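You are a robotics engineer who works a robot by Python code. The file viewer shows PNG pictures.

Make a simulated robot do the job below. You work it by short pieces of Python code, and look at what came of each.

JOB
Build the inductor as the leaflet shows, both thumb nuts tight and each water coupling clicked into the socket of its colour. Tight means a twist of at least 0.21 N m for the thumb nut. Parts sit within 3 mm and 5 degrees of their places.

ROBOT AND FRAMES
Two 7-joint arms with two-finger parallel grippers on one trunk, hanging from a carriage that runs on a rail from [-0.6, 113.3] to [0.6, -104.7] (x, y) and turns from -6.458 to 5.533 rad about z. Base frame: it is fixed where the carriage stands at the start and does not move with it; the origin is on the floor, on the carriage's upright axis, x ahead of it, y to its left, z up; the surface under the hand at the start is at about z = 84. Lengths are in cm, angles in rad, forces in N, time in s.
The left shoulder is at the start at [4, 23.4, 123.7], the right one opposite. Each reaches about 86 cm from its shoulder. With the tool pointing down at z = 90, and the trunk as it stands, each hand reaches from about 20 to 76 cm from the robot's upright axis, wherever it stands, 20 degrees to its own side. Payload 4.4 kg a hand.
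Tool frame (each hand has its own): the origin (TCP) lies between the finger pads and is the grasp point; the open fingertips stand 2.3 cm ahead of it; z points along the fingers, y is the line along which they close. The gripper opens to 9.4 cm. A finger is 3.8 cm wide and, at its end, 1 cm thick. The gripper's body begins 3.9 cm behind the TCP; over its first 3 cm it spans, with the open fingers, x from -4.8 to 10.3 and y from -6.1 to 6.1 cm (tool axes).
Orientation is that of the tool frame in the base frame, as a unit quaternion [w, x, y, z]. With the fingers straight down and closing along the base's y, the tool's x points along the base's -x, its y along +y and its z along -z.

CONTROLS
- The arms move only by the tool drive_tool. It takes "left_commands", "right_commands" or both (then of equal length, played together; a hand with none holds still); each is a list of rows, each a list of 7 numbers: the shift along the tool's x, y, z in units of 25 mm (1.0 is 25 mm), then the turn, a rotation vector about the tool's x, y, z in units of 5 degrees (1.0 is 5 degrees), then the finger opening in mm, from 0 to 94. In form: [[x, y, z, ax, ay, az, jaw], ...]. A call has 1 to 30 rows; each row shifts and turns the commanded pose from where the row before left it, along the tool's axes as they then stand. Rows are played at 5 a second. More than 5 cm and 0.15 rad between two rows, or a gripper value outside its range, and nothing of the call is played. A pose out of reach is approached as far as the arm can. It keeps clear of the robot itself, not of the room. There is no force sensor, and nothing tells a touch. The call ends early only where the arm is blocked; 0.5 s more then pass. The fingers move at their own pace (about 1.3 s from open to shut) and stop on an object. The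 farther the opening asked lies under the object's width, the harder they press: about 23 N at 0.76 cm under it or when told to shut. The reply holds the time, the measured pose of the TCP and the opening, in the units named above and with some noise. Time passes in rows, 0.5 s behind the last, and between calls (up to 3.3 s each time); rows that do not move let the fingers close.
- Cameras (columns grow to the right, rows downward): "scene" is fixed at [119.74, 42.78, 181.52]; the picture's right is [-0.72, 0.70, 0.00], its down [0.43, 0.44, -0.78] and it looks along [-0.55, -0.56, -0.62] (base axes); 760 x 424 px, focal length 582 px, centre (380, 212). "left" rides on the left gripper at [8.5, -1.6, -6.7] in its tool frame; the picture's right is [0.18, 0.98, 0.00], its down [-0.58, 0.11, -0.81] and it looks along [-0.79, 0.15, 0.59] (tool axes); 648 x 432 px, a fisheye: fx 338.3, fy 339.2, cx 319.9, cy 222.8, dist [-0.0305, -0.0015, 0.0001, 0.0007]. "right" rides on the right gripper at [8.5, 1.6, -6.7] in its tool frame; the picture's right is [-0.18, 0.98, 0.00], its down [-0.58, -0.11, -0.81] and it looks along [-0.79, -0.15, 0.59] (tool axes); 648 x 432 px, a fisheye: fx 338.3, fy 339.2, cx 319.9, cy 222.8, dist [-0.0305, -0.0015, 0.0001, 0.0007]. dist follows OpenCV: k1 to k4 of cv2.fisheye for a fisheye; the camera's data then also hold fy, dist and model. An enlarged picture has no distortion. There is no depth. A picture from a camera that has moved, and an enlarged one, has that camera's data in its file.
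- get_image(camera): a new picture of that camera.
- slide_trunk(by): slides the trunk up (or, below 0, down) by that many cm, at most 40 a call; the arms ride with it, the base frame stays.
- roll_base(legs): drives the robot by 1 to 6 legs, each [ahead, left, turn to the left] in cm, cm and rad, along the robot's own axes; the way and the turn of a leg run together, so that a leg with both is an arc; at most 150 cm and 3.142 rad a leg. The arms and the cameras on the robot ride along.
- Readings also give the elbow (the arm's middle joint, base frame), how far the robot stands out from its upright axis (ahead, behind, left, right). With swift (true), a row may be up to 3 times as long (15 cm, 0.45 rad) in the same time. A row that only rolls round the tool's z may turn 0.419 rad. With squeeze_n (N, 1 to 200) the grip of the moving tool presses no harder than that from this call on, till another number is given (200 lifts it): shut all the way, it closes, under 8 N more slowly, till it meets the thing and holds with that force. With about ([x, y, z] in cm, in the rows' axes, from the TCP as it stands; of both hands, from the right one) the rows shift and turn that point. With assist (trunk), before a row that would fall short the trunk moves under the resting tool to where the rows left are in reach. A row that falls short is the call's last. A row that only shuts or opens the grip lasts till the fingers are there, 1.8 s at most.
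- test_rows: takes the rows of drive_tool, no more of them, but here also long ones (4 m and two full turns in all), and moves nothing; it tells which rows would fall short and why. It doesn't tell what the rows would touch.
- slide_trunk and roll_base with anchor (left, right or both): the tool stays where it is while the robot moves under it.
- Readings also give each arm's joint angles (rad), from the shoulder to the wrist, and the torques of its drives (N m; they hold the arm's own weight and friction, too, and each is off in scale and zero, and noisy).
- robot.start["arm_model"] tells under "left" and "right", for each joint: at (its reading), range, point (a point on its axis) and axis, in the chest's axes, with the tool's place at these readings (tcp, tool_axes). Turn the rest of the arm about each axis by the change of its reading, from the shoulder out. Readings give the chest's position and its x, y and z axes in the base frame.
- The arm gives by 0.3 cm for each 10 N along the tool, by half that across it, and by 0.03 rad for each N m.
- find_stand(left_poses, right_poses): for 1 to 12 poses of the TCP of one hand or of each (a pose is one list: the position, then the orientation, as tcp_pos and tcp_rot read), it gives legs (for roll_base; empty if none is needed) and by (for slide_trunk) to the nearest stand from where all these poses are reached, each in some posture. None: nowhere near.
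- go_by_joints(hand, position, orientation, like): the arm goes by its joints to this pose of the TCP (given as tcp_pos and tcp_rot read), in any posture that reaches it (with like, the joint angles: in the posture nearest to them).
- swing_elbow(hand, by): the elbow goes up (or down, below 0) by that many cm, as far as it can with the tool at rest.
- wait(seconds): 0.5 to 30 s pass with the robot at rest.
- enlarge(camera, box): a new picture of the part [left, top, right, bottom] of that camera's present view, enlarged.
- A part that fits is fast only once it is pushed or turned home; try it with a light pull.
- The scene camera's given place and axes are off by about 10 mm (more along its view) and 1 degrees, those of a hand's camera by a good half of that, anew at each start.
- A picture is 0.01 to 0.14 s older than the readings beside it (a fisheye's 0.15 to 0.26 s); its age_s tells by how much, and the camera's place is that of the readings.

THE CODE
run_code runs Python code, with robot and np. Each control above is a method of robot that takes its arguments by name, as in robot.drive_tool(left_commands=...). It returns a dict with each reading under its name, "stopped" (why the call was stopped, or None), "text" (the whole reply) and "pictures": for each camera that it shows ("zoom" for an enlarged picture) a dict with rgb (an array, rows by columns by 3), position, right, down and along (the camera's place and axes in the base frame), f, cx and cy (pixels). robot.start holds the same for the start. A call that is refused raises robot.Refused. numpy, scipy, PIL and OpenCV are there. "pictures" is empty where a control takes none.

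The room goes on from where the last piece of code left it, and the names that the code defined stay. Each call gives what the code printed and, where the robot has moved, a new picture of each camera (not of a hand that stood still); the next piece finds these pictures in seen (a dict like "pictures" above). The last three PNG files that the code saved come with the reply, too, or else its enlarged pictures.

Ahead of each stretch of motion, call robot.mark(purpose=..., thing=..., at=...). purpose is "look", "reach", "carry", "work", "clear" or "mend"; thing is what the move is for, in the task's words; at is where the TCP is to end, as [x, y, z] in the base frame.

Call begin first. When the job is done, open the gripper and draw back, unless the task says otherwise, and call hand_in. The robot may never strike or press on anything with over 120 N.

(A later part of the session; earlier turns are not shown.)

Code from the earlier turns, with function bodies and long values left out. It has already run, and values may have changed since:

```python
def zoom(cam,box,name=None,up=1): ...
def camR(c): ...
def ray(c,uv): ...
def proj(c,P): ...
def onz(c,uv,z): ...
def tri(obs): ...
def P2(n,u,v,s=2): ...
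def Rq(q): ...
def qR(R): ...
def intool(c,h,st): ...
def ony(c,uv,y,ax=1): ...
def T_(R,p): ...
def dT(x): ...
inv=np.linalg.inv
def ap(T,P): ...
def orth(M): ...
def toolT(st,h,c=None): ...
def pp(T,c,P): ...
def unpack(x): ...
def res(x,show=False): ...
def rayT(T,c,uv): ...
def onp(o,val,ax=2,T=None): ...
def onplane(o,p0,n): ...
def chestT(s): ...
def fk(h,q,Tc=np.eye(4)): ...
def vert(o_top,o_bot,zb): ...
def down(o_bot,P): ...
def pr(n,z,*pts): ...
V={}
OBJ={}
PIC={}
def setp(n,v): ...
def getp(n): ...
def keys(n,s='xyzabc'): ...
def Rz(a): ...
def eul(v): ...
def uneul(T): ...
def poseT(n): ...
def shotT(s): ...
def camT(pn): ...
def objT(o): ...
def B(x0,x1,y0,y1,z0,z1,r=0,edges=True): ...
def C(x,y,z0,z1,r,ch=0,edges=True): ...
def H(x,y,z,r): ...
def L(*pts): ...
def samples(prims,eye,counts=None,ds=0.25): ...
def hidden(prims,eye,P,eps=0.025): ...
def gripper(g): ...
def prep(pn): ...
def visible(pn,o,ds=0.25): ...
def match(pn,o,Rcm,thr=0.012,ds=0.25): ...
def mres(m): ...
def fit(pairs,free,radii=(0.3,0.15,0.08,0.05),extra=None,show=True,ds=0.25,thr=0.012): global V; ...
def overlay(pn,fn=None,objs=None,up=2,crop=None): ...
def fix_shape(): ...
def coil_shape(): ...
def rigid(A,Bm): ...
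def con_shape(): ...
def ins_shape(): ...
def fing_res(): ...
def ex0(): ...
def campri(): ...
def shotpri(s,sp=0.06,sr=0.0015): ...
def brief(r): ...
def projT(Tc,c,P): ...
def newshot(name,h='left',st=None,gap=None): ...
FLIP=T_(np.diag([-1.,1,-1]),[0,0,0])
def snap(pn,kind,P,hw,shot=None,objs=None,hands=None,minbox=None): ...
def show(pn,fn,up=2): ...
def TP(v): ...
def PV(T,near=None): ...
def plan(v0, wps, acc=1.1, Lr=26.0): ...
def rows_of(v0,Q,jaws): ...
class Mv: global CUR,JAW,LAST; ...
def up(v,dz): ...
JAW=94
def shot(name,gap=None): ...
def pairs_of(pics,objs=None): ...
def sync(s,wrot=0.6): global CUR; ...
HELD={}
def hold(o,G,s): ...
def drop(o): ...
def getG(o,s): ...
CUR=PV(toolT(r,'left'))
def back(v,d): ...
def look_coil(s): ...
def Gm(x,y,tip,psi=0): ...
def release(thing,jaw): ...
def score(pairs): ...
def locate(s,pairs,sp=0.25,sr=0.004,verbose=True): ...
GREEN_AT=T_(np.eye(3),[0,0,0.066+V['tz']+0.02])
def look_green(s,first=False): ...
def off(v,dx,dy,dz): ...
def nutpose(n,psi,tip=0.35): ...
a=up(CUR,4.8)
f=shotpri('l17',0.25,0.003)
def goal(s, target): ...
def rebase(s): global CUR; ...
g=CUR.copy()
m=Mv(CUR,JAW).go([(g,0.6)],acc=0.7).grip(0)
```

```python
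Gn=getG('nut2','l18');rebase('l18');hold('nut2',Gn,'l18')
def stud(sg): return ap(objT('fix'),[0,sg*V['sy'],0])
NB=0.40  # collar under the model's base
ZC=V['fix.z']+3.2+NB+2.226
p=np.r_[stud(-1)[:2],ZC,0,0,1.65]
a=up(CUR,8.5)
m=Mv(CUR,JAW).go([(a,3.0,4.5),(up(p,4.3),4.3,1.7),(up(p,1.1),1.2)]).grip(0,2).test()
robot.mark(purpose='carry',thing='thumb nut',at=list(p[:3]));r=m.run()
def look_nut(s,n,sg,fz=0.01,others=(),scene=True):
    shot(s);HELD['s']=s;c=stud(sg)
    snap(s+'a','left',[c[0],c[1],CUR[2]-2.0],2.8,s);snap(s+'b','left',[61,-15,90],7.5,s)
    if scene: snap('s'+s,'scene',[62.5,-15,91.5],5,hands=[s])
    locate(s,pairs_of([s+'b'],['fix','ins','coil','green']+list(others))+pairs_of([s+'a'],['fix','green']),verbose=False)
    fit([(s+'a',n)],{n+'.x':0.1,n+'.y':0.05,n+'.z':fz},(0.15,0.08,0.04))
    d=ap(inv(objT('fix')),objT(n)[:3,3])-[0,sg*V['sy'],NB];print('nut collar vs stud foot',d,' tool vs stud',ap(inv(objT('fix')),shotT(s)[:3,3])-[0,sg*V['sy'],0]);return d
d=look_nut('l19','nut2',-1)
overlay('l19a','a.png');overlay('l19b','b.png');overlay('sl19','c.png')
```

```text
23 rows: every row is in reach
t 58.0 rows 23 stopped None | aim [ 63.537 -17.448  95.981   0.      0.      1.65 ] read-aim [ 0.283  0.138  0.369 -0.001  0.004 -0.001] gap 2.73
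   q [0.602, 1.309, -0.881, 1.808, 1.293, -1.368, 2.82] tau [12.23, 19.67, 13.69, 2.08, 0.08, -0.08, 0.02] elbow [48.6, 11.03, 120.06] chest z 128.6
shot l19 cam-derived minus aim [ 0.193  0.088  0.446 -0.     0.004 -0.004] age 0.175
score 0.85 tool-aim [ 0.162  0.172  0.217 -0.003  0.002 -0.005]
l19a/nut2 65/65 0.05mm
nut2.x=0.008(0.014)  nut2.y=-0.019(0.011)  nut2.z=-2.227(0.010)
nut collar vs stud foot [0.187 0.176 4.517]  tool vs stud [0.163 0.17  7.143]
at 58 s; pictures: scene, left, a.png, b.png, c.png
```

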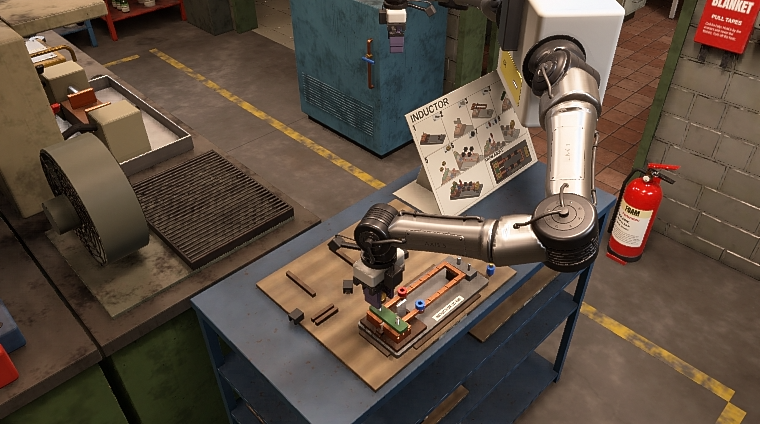

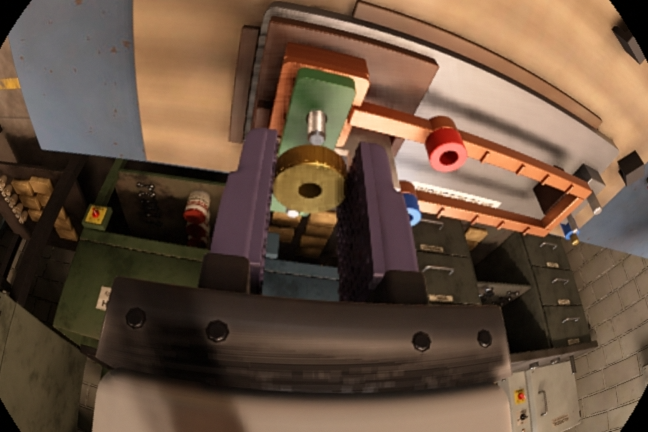

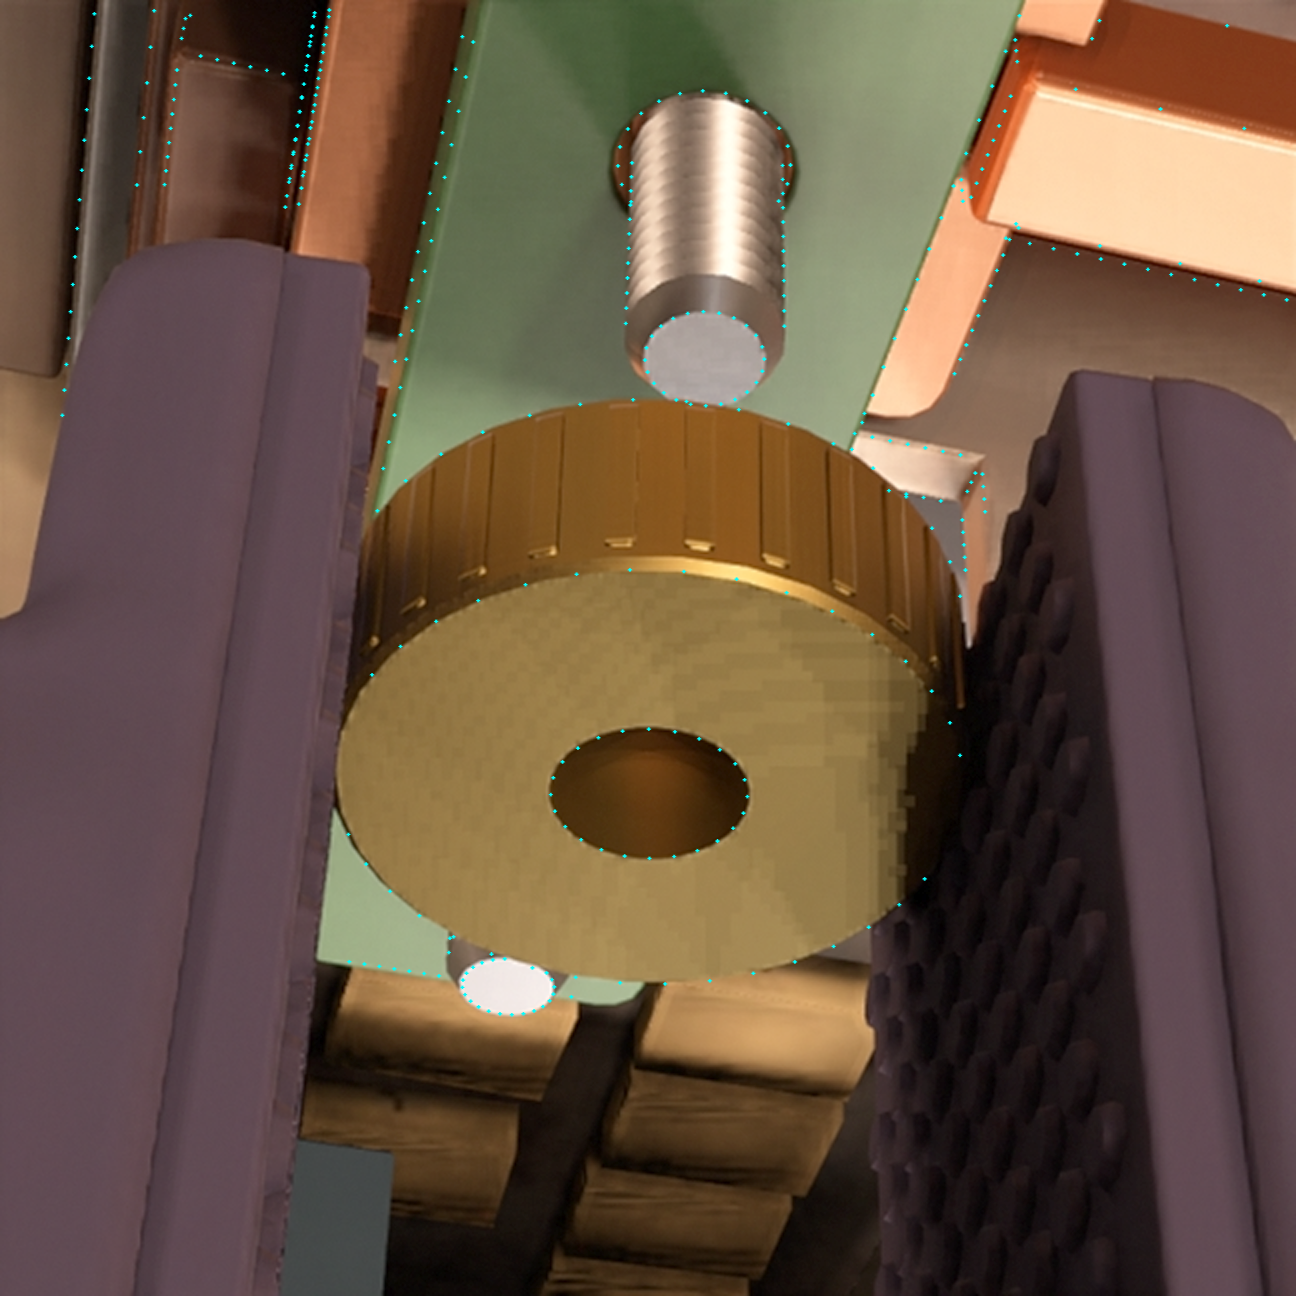

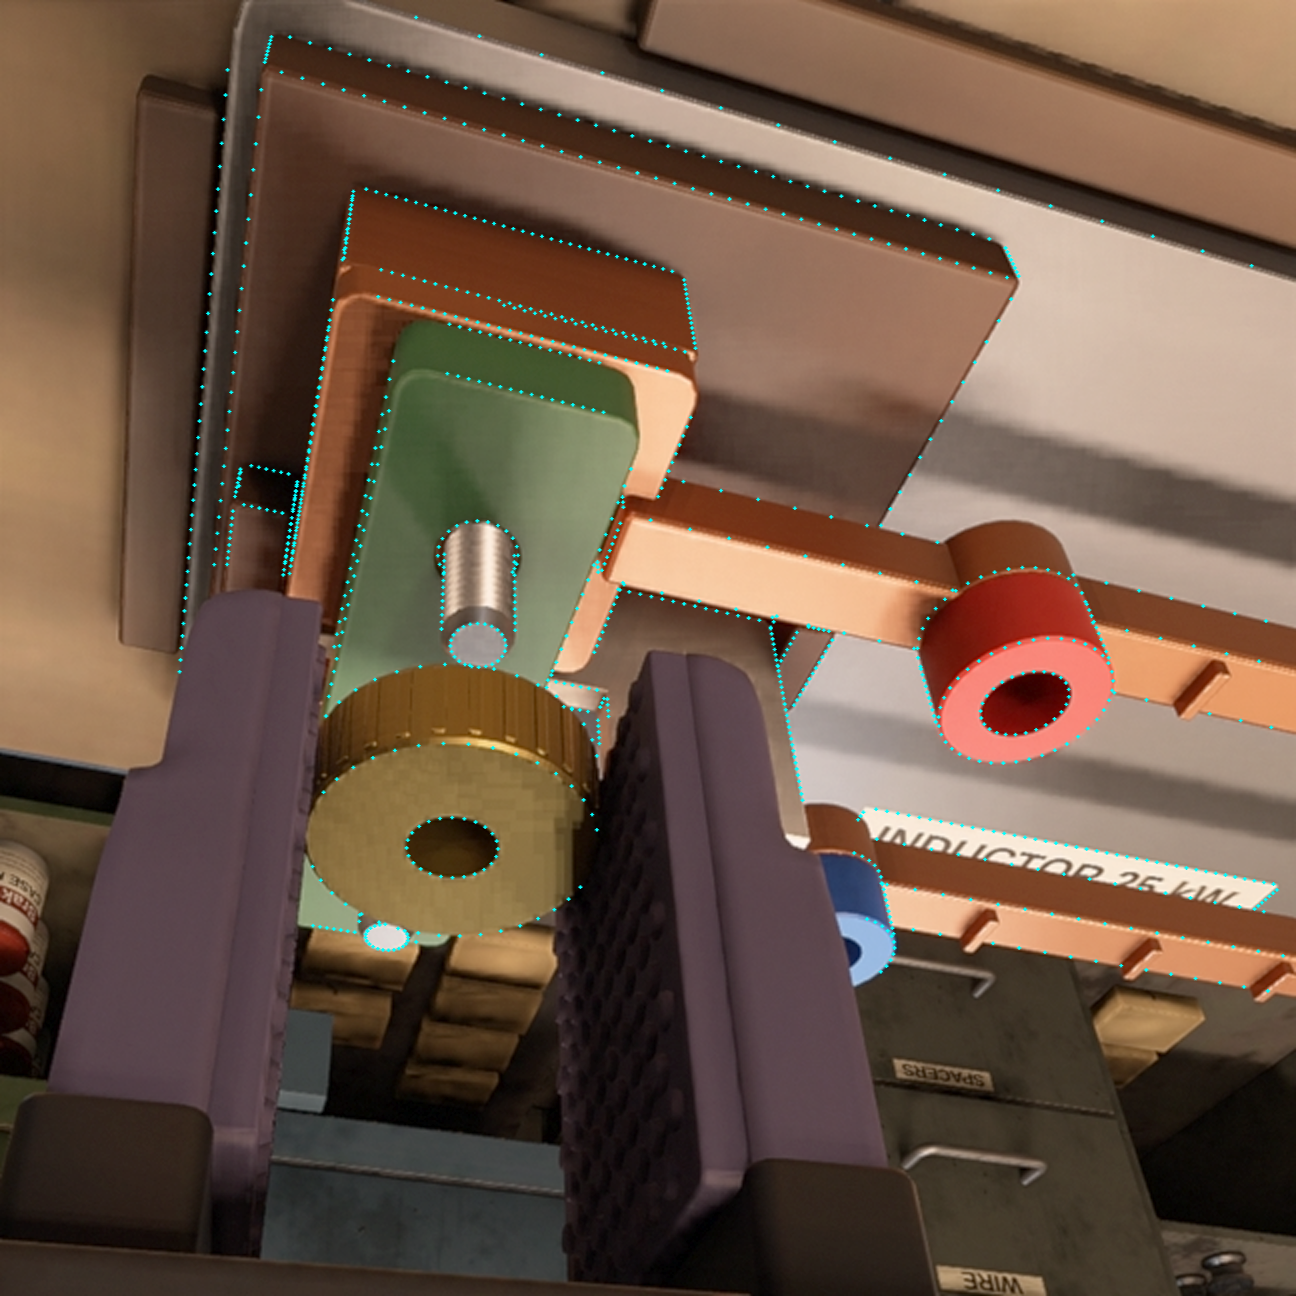

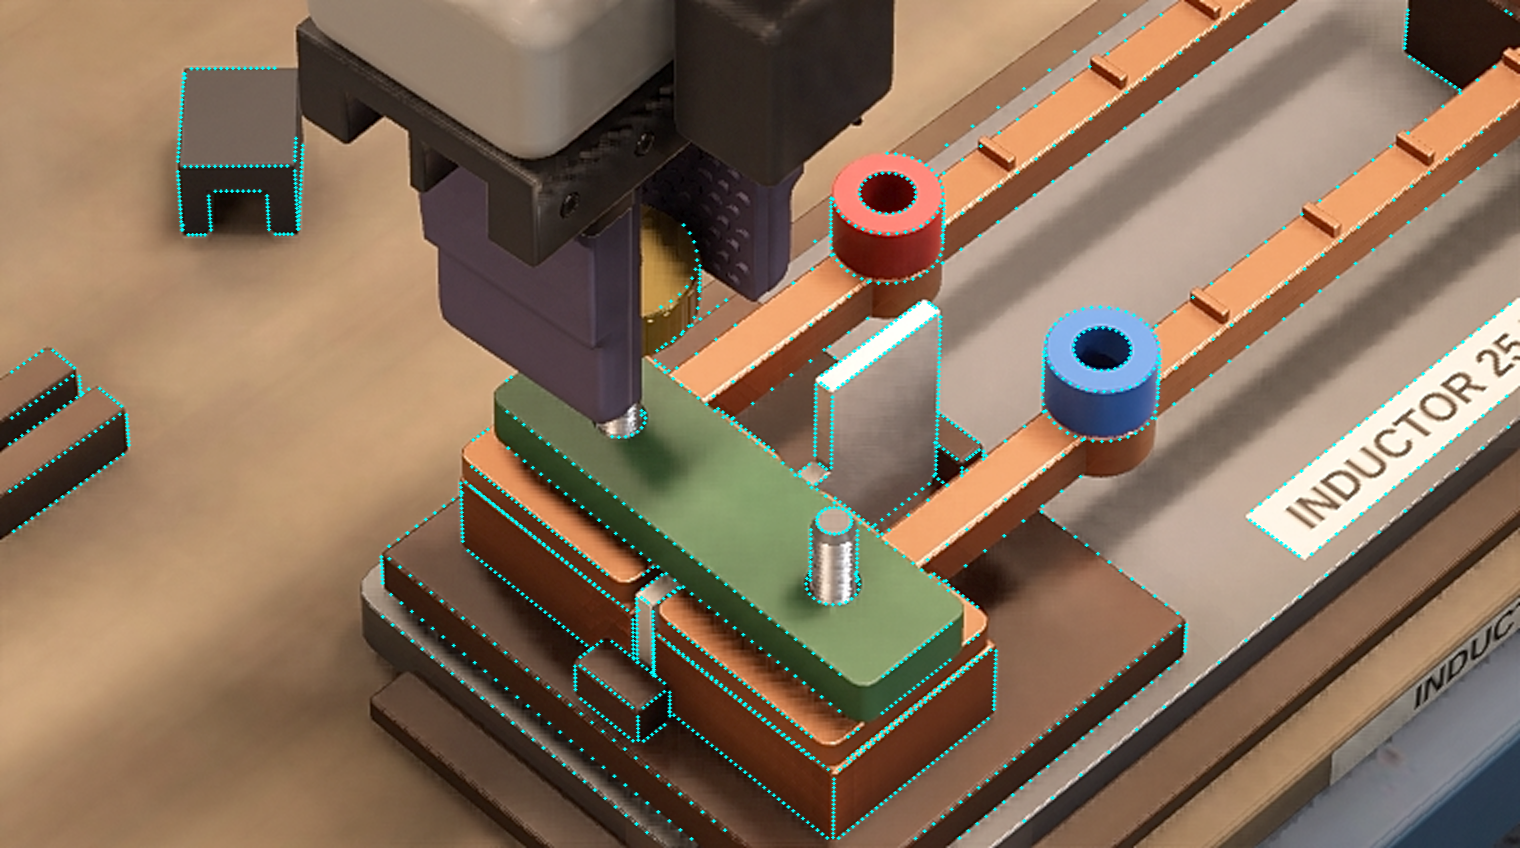

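```python
rebase('l19')
m=Mv(CUR,JAW).go([(off(CUR,-d[0],-d[1],3.5-d[2]),0.5,0.1),(off(CUR,-d[0],-d[1],2.9-d[2]),0.3)],acc=0.5).grip(0,2);r=m.run()
d=look_nut('l20','nut2',-1)
overlay('l20a','a.png')
```

```text
t 59.5 rows 7 stopped None | aim [ 63.511 -17.452  94.582   0.      0.      1.65 ] read-aim [-0.001 -0.038  0.208 -0.004  0.004 -0.001] gap 2.73
   q [0.581, 1.29, -0.894, 1.796, 1.269, -1.344, 2.827] tau [11.73, 19.12, 13.56, 2.85, 0.35, -0.24, -0.08] elbow [48.57, 10.54, 119.11] chest z 128.6
shot l20 cam-derived minus aim [-0.027  0.077  0.219 -0.002  0.003 -0.003] age 0.18
score 0.81 tool-aim [-0.068 -0.01   0.022 -0.005  0.001 -0.005]
l20a/nut2 65/65 0.05mm
nut2.x=0.009(0.014)  nut2.y=-0.021(0.011)  nut2.z=-2.228(0.010)
nut collar vs stud foot [-0.062 -0.005  2.921]  tool vs stud [-0.094 -0.014  5.549]
at 60 s; pictures: scene, left, a.png
```

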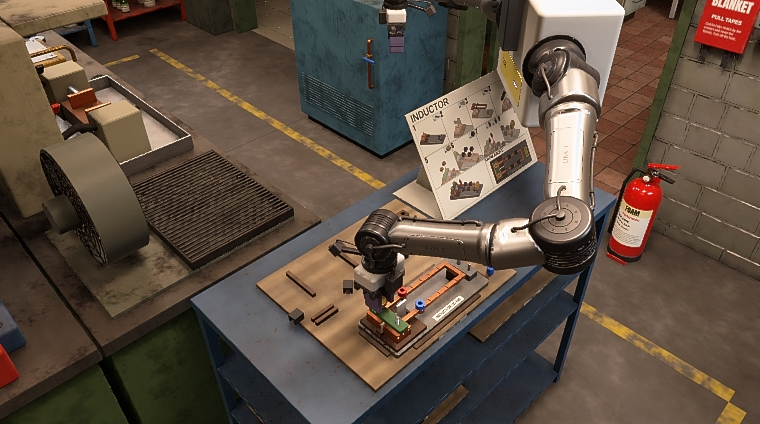

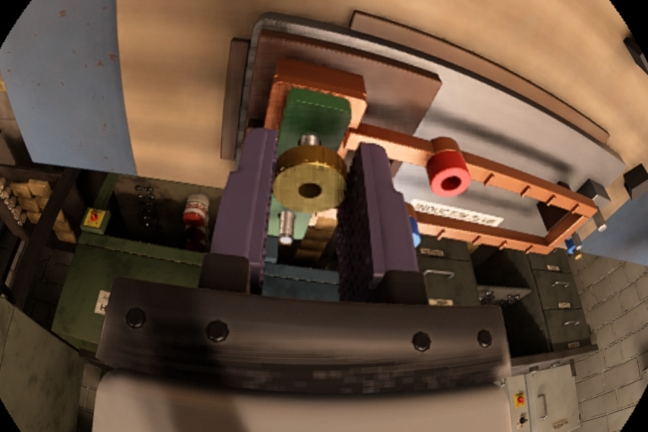

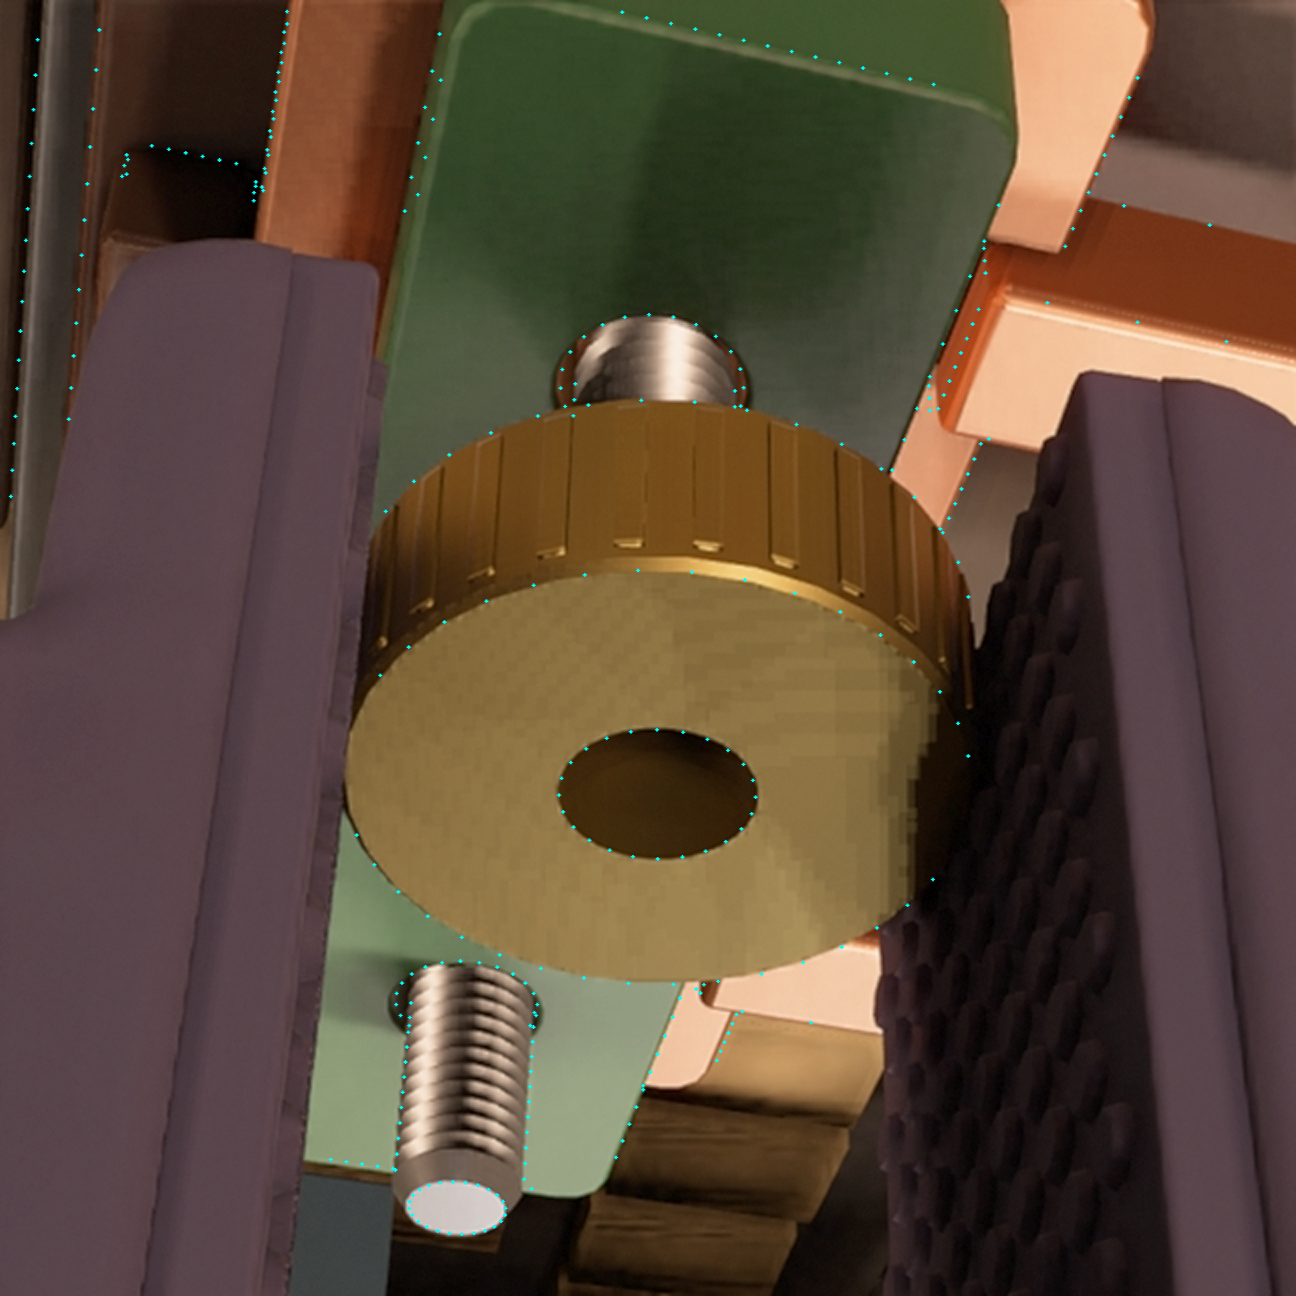

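```python
m=Mv(CUR,JAW).go([(off(CUR,0.04,0,-0.5),0.25)],acc=0.5).grip(0,2);r=m.run()
d=look_nut('l21','nut2',-1,scene=False)
overlay('l21a','a.png')
```

```text
t 60.6 rows 5 stopped None | aim [ 63.551 -17.452  94.082   0.      0.      1.65 ] read-aim [-0.081  0.012  0.038 -0.004  0.002 -0.001] gap 2.73
   q [0.574, 1.285, -0.895, 1.791, 1.26, -1.333, 2.829] tau [11.13, 18.28, 11.85, 3.13, 0.66, -0.29, 0.04] elbow [48.83, 10.81, 118.68] chest z 128.6
shot l21 cam-derived minus aim [-0.056 -0.048  0.269 -0.005  0.004 -0.002] age 0.183
score 0.85 tool-aim [-0.105 -0.004  0.031 -0.006  0.002 -0.005]
l21a/nut2 65/65 0.04mm
nut2.x=0.013(0.014)  nut2.y=-0.018(0.011)  nut2.z=-2.228(0.010)
nut collar vs stud foot [-0.062  0.003  2.43 ]  tool vs stud [-0.091 -0.008  5.058]
at 61 s; pictures: scene, left, a.png
```

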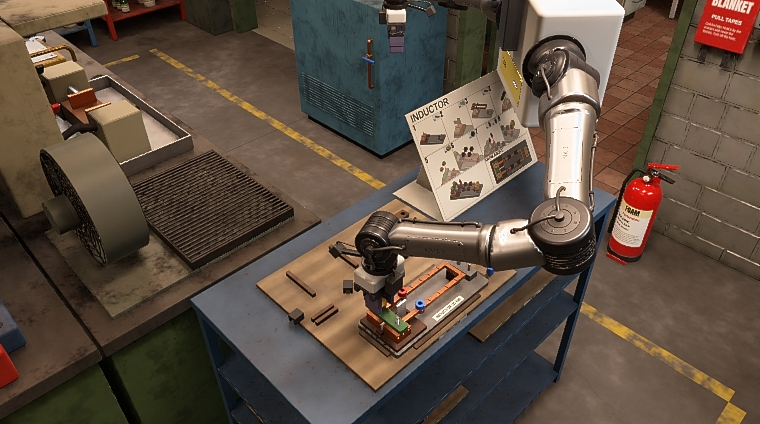

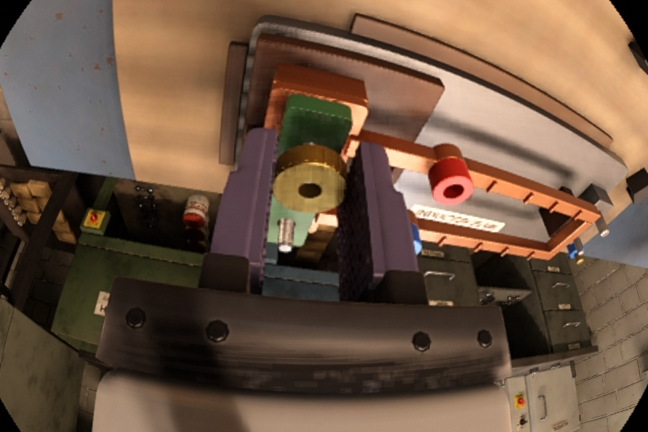

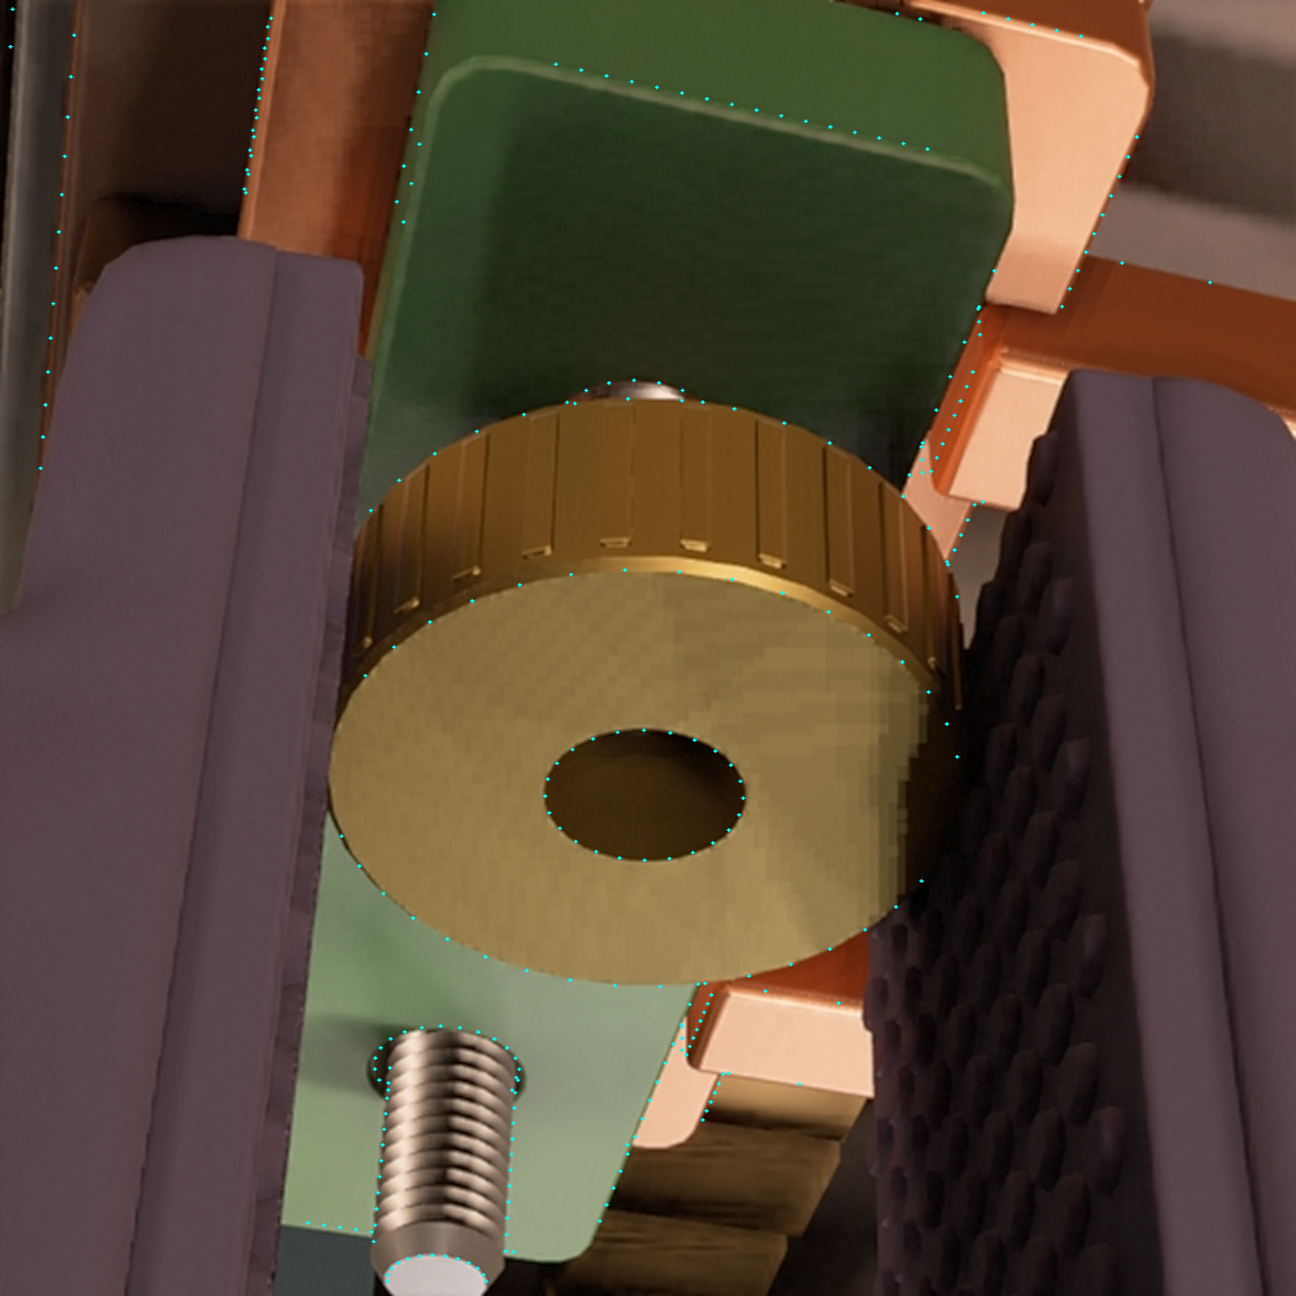

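```python
m=Mv(CUR,JAW).go([(off(CUR,-0.04,0,-0.5),0.25)],acc=0.5).grip(0,2);r=m.run()
d=look_nut('l22','nut2',-1,scene=False)
overlay('l22a','a.png')
```

```text
t 61.7 rows 5 stopped None | aim [ 63.511 -17.452  93.582   0.      0.      1.65 ] read-aim [ 0.029 -0.068  0.438 -0.003  0.003 -0.001] gap 2.73
   q [0.572, 1.281, -0.895, 1.785, 1.258, -1.332, 2.826] tau [8.62, 16.76, 9.09, 1.33, 0.2, 0.12, -0.05] elbow [48.62, 10.6, 118.65] chest z 128.57
shot l22 cam-derived minus aim [ 0.024 -0.067  0.61  -0.004  0.004 -0.003] age 0.187
score 0.84 tool-aim [ 0.002 -0.028  0.358 -0.006  0.002 -0.006]
l22a/nut2 67/67 0.05mm
nut2.x=-0.020(0.014)  nut2.y=-0.032(0.011)  nut2.z=-2.229(0.010)
nut collar vs stud foot [ 0.022 -0.053  2.256]  tool vs stud [-0.024 -0.032  4.884]
at 62 s; pictures: scene, a.png
```

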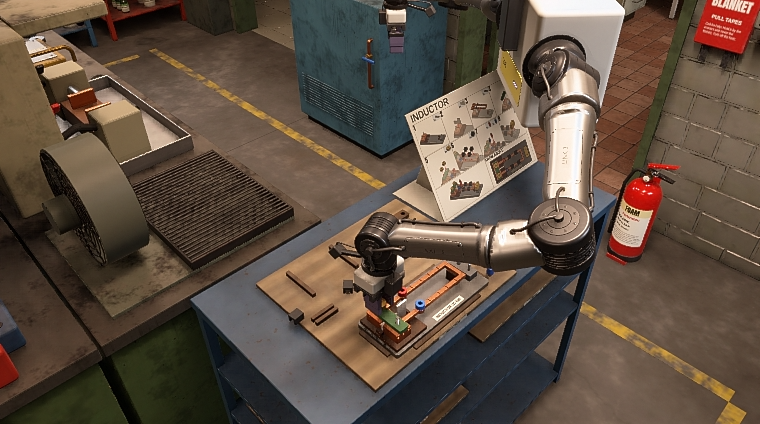

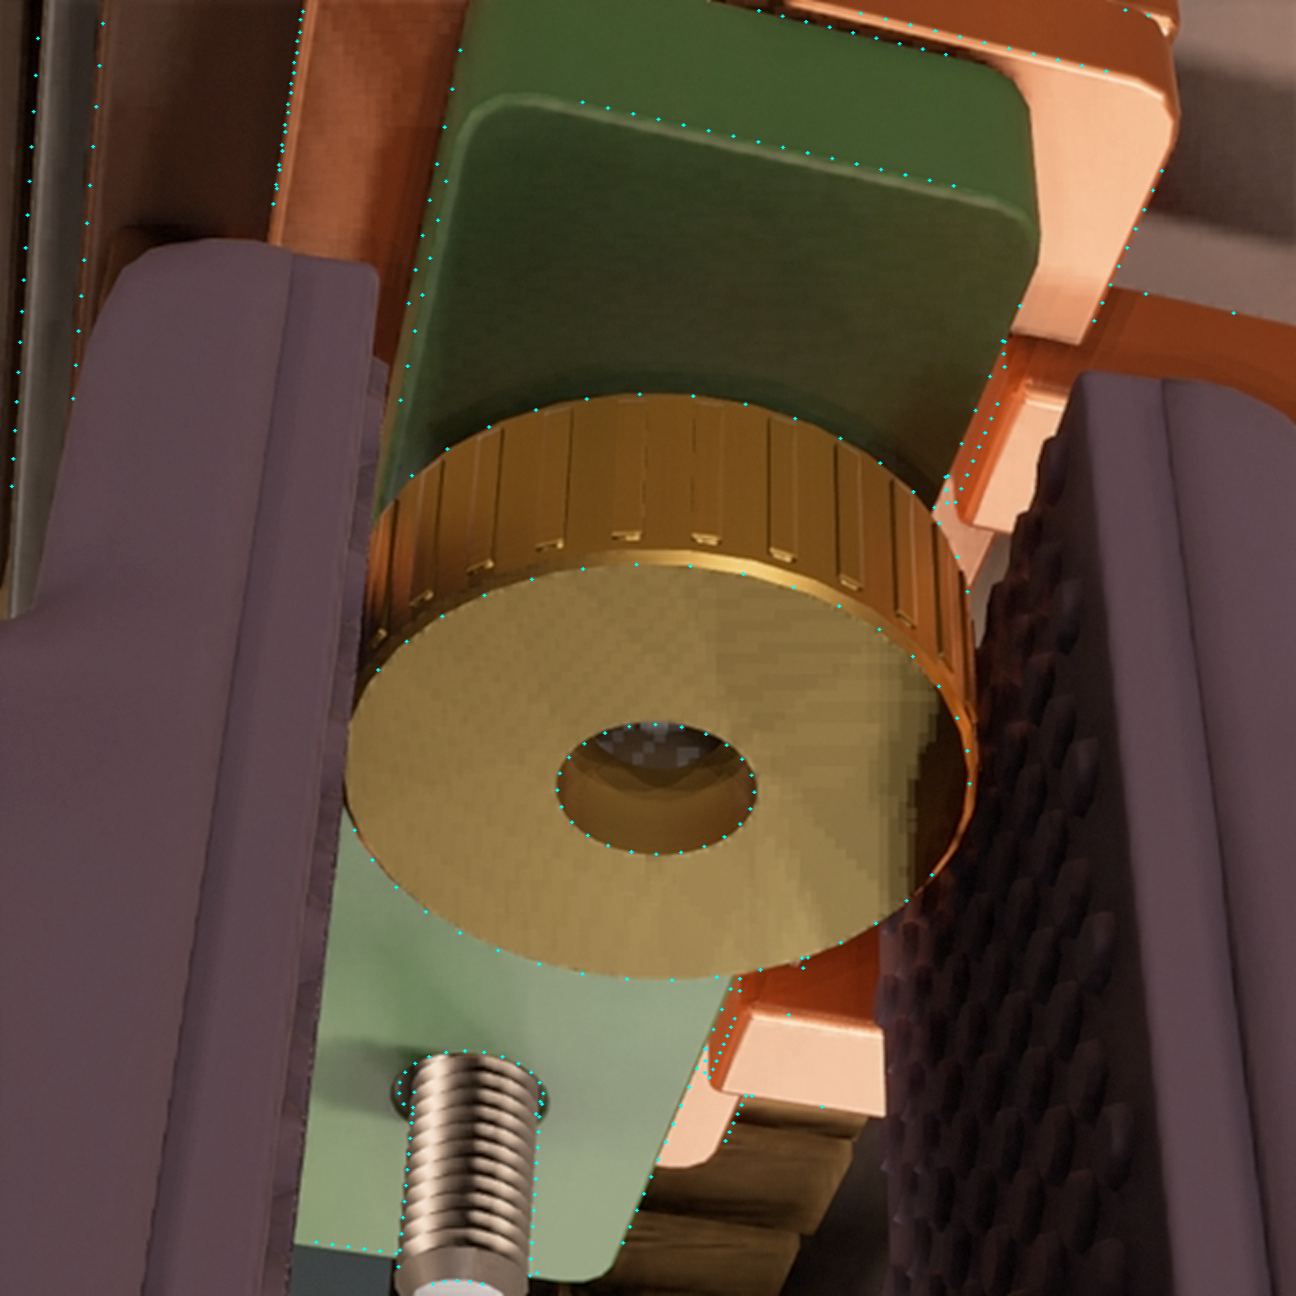

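```python
def roll(m,ang,step=0.41):
    n=int(np.ceil(abs(ang)/step+1));w=np.ones(n);w[0]=w[-1]=0.5;w*=ang/w.sum();assert np.abs(w).max()<=0.418
    for a_ in w:
        v=m.v.copy();v[5]+=a_;m.Q.append(v);m.J.append(m.jaw)
    return m
robot.mark(purpose='work',thing='thumb nut',at=[float(x) for x in CUR[:3]])
m=roll(Mv(CUR,JAW),-5.65).grip(0,2).test();r=m.run()
d=look_nut('l23','nut2',-1,fz=0.03)
overlay('l23a','a.png');overlay('sl23','c.png')
```

```text
17 rows: every row is in reach
t 65.2 rows 17 stopped None | aim [ 63.511 -17.452  93.582   0.      0.     -4.   ] read-aim [ 0.099 -0.078  0.398 -0.003  0.003  0.007] gap 2.73
   q [0.784, 1.314, -1.166, 1.784, 1.3, -1.257, -2.791] tau [11.02, 15.02, 10.52, 3.29, 0.35, -0.07, -0.04] elbow [49.5, 9.99, 120.88] chest z 128.66
shot l23 cam-derived minus aim [ 0.021 -0.058  0.501 -0.004  0.005  0.006] age 0.198
score 0.76 tool-aim [ 0.028 -0.01   0.216 -0.001  0.003  0.011]
l23a/nut2 65/65 0.05mm
nut2.x=-0.004(0.027)  nut2.y=-0.027(0.011)  nut2.z=-2.224(0.025)
nut collar vs stud foot [ 0.031 -0.004  2.118]  tool vs stud [ 0.002 -0.014  4.743]
at 65 s; pictures: scene, left, a.png, c.png
```

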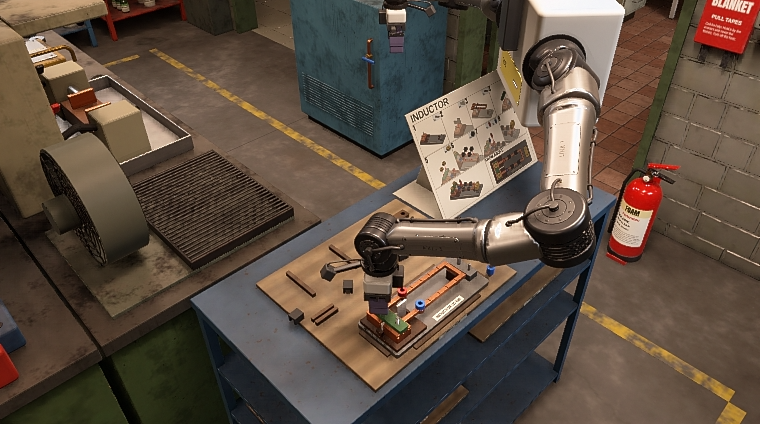

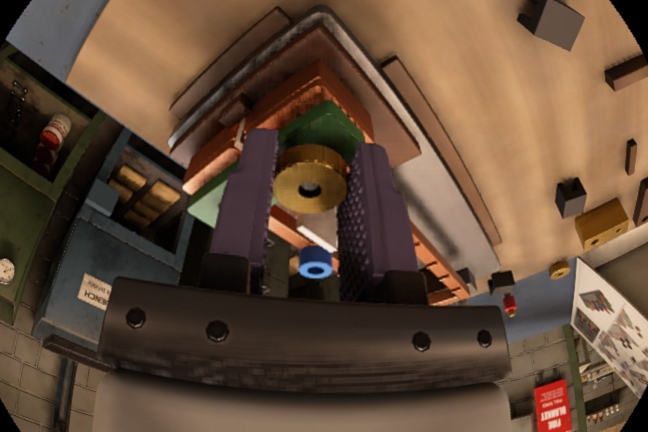

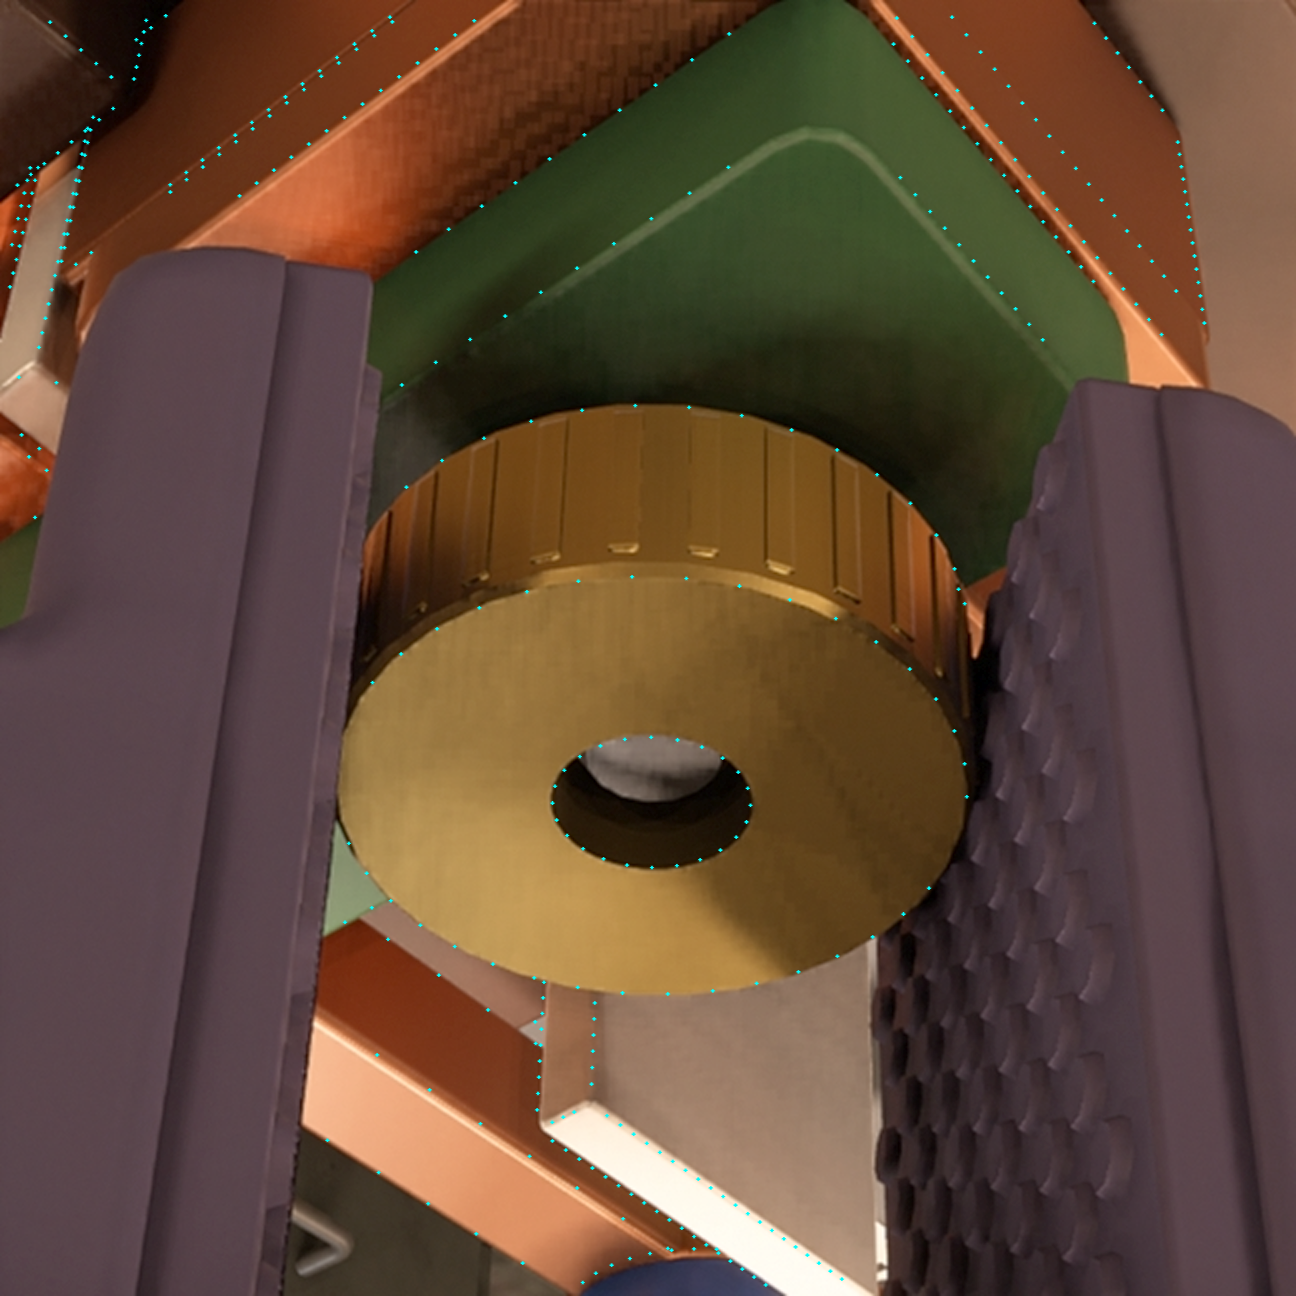

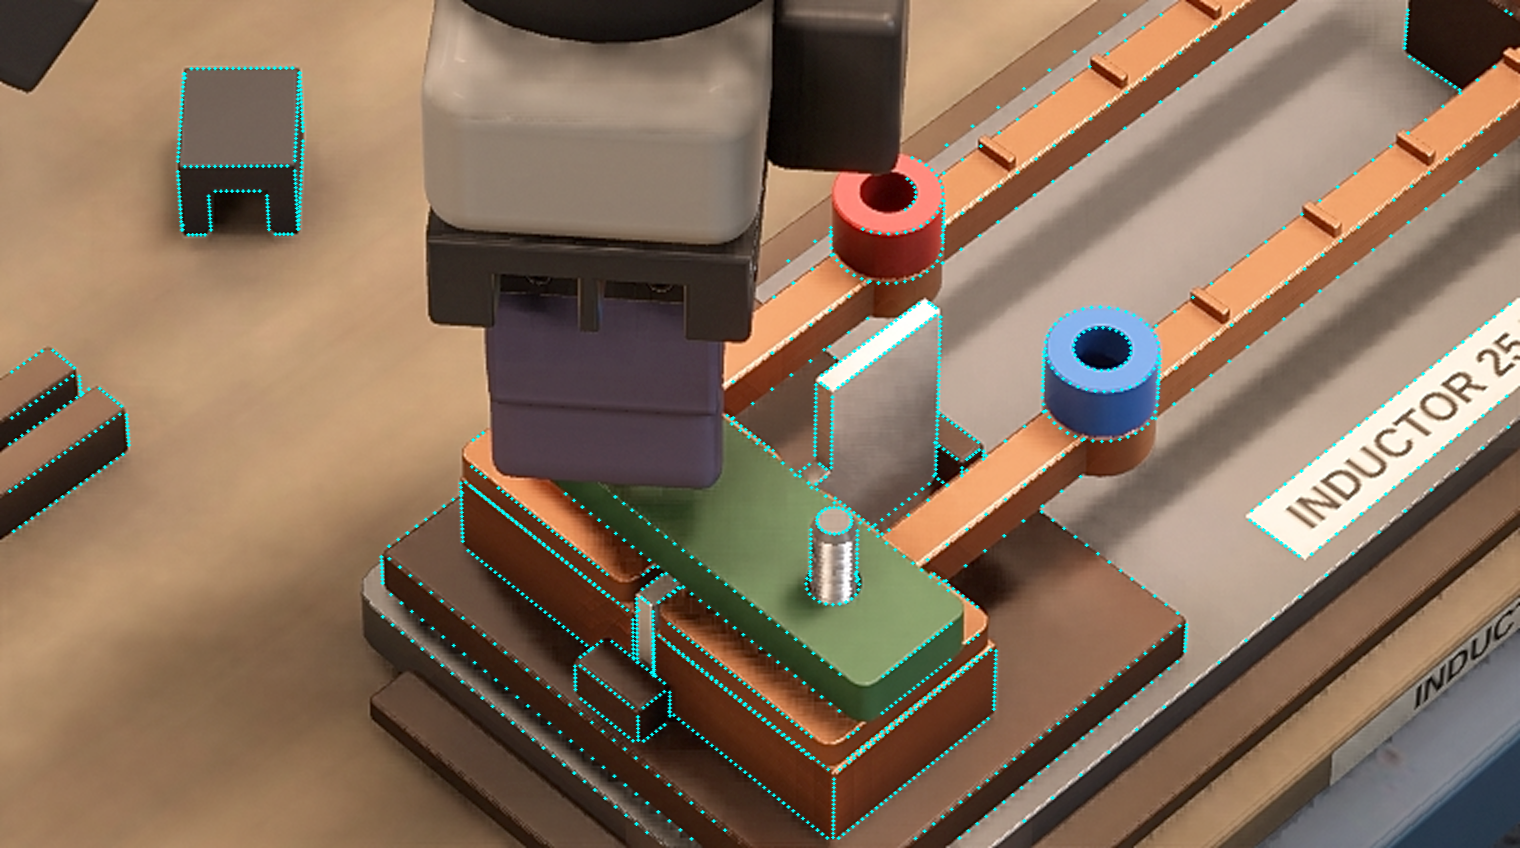

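```python
def stroke(ang=5.68,back=5.68,dz=0.0,dxy=(0,0),settle=0,**kw):
    m=Mv(CUR,JAW).grip(33);roll(m,back)
    if dz or any(dxy): m.Q.append(off(m.v,dxy[0],dxy[1],dz));m.J.append(m.jaw)
    m.grip(0);m.run(**kw)
    m=roll(Mv(CUR,JAW),-ang)
    if settle: m.grip(0,settle)
    return m.run(**kw)
def nut_height(s,n,sg,others=()):
    # nut on the stud: only its height is unknown
    if 'frame' in OBJ[n]: drop(n)
    c=stud(sg);setp(n,[c[0],c[1],V[n+'.z'],0,0,0]);shot(s)
    snap(s+'a','left',[c[0],c[1],V[n+'.z']+0.4],2.8,s);snap(s+'b','left',[62,-15,90],7.5,s)
    locate(s,pairs_of([s+'b'],['fix','ins','coil','green']+list(others))+pairs_of([s+'a'],['fix','green']),verbose=False)
    fit([(s+'a',n)],{n+'.x':0.01,n+'.y':0.01,n+'.z':0.4},(0.35,0.2,0.08,0.04))
    print('collar height %.3f'%(V[n+'.z']-NB-V['fix.z']),'bar top %.3f'%(V['green.z']+V['gz']-V['fix.z']),' tool vs stud',ap(inv(objT('fix')),shotT(s)[:3,3])-[0,sg*V['sy'],0])
drop('nut2')
r=stroke();r=stroke(settle=1)
V['nut2.z']-=0.27;nut_height('l24','nut2',-1);overlay('l24a','a.png')
```

```text
t 69.8 rows 17 stopped None | aim [ 63.511 -17.452  93.582   0.      0.      1.68 ] read-aim [ 0.139 -0.068  0.028 -0.004 -0.001  0.007] gap 2.71
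   q [0.576, 1.278, -0.913, 1.778, 1.251, -1.321, 2.866] tau [12.28, 18.08, 12.61, 4.03, 1.03, -0.5, -0.03] elbow [48.82, 10.24, 118.71] chest z 128.8
t 73.2 rows 15 stopped None | aim [ 63.511 -17.452  93.582   0.      0.     -4.   ] read-aim [ 0.059  0.012 -0.102 -0.001  0.002 -0.002] gap 2.71
   q [0.784, 1.311, -1.175, 1.777, 1.302, -1.253, -2.803] tau [12.11, 15.59, 12.13, 3.65, 0.62, -0.44, -0.08] elbow [49.45, 9.65, 120.49] chest z 128.69
t 78.4 rows 17 stopped None | aim [ 63.511 -17.452  93.582   0.      0.      1.68 ] read-aim [ 0.079  0.122 -0.032 -0.006 -0.002  0.007] gap 2.71
   q [0.585, 1.279, -0.925, 1.777, 1.253, -1.319, 2.866] tau [11.65, 18.38, 12.96, 3.4, 0.69, -0.4, -0.01] elbow [48.66, 10.15, 118.83] chest z 128.72
t 81.8 rows 16 stopped None | aim [ 63.511 -17.452  93.582   0.      0.     -4.   ] read-aim [-0.081  0.092 -0.172 -0.001  0.002  0.007] gap 2.7
   q [0.771, 1.307, -1.166, 1.773, 1.299, -1.246, -2.798] tau [13.99, 16.25, 14.41, 4.24, 0.87, -0.34, 0.01] elbow [49.36, 10.29, 120.59] chest z 128.94
shot l24 cam-derived minus aim [-0.042  0.136 -0.063  0.001  0.001  0.005] age 0.201
score 0.29 tool-aim [-0.185  0.119 -0.182 -0.     0.001  0.007]
l24a/nut2 68/71 0.16mm
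nut2.x=63.532(0.009)  nut2.y=-17.453(0.009)  nut2.z=91.558(0.016)
collar height 2.103 bar top 1.602  tool vs stud [-0.21   0.116  4.345]
at 82 s; pictures: scene, left, a.png
```

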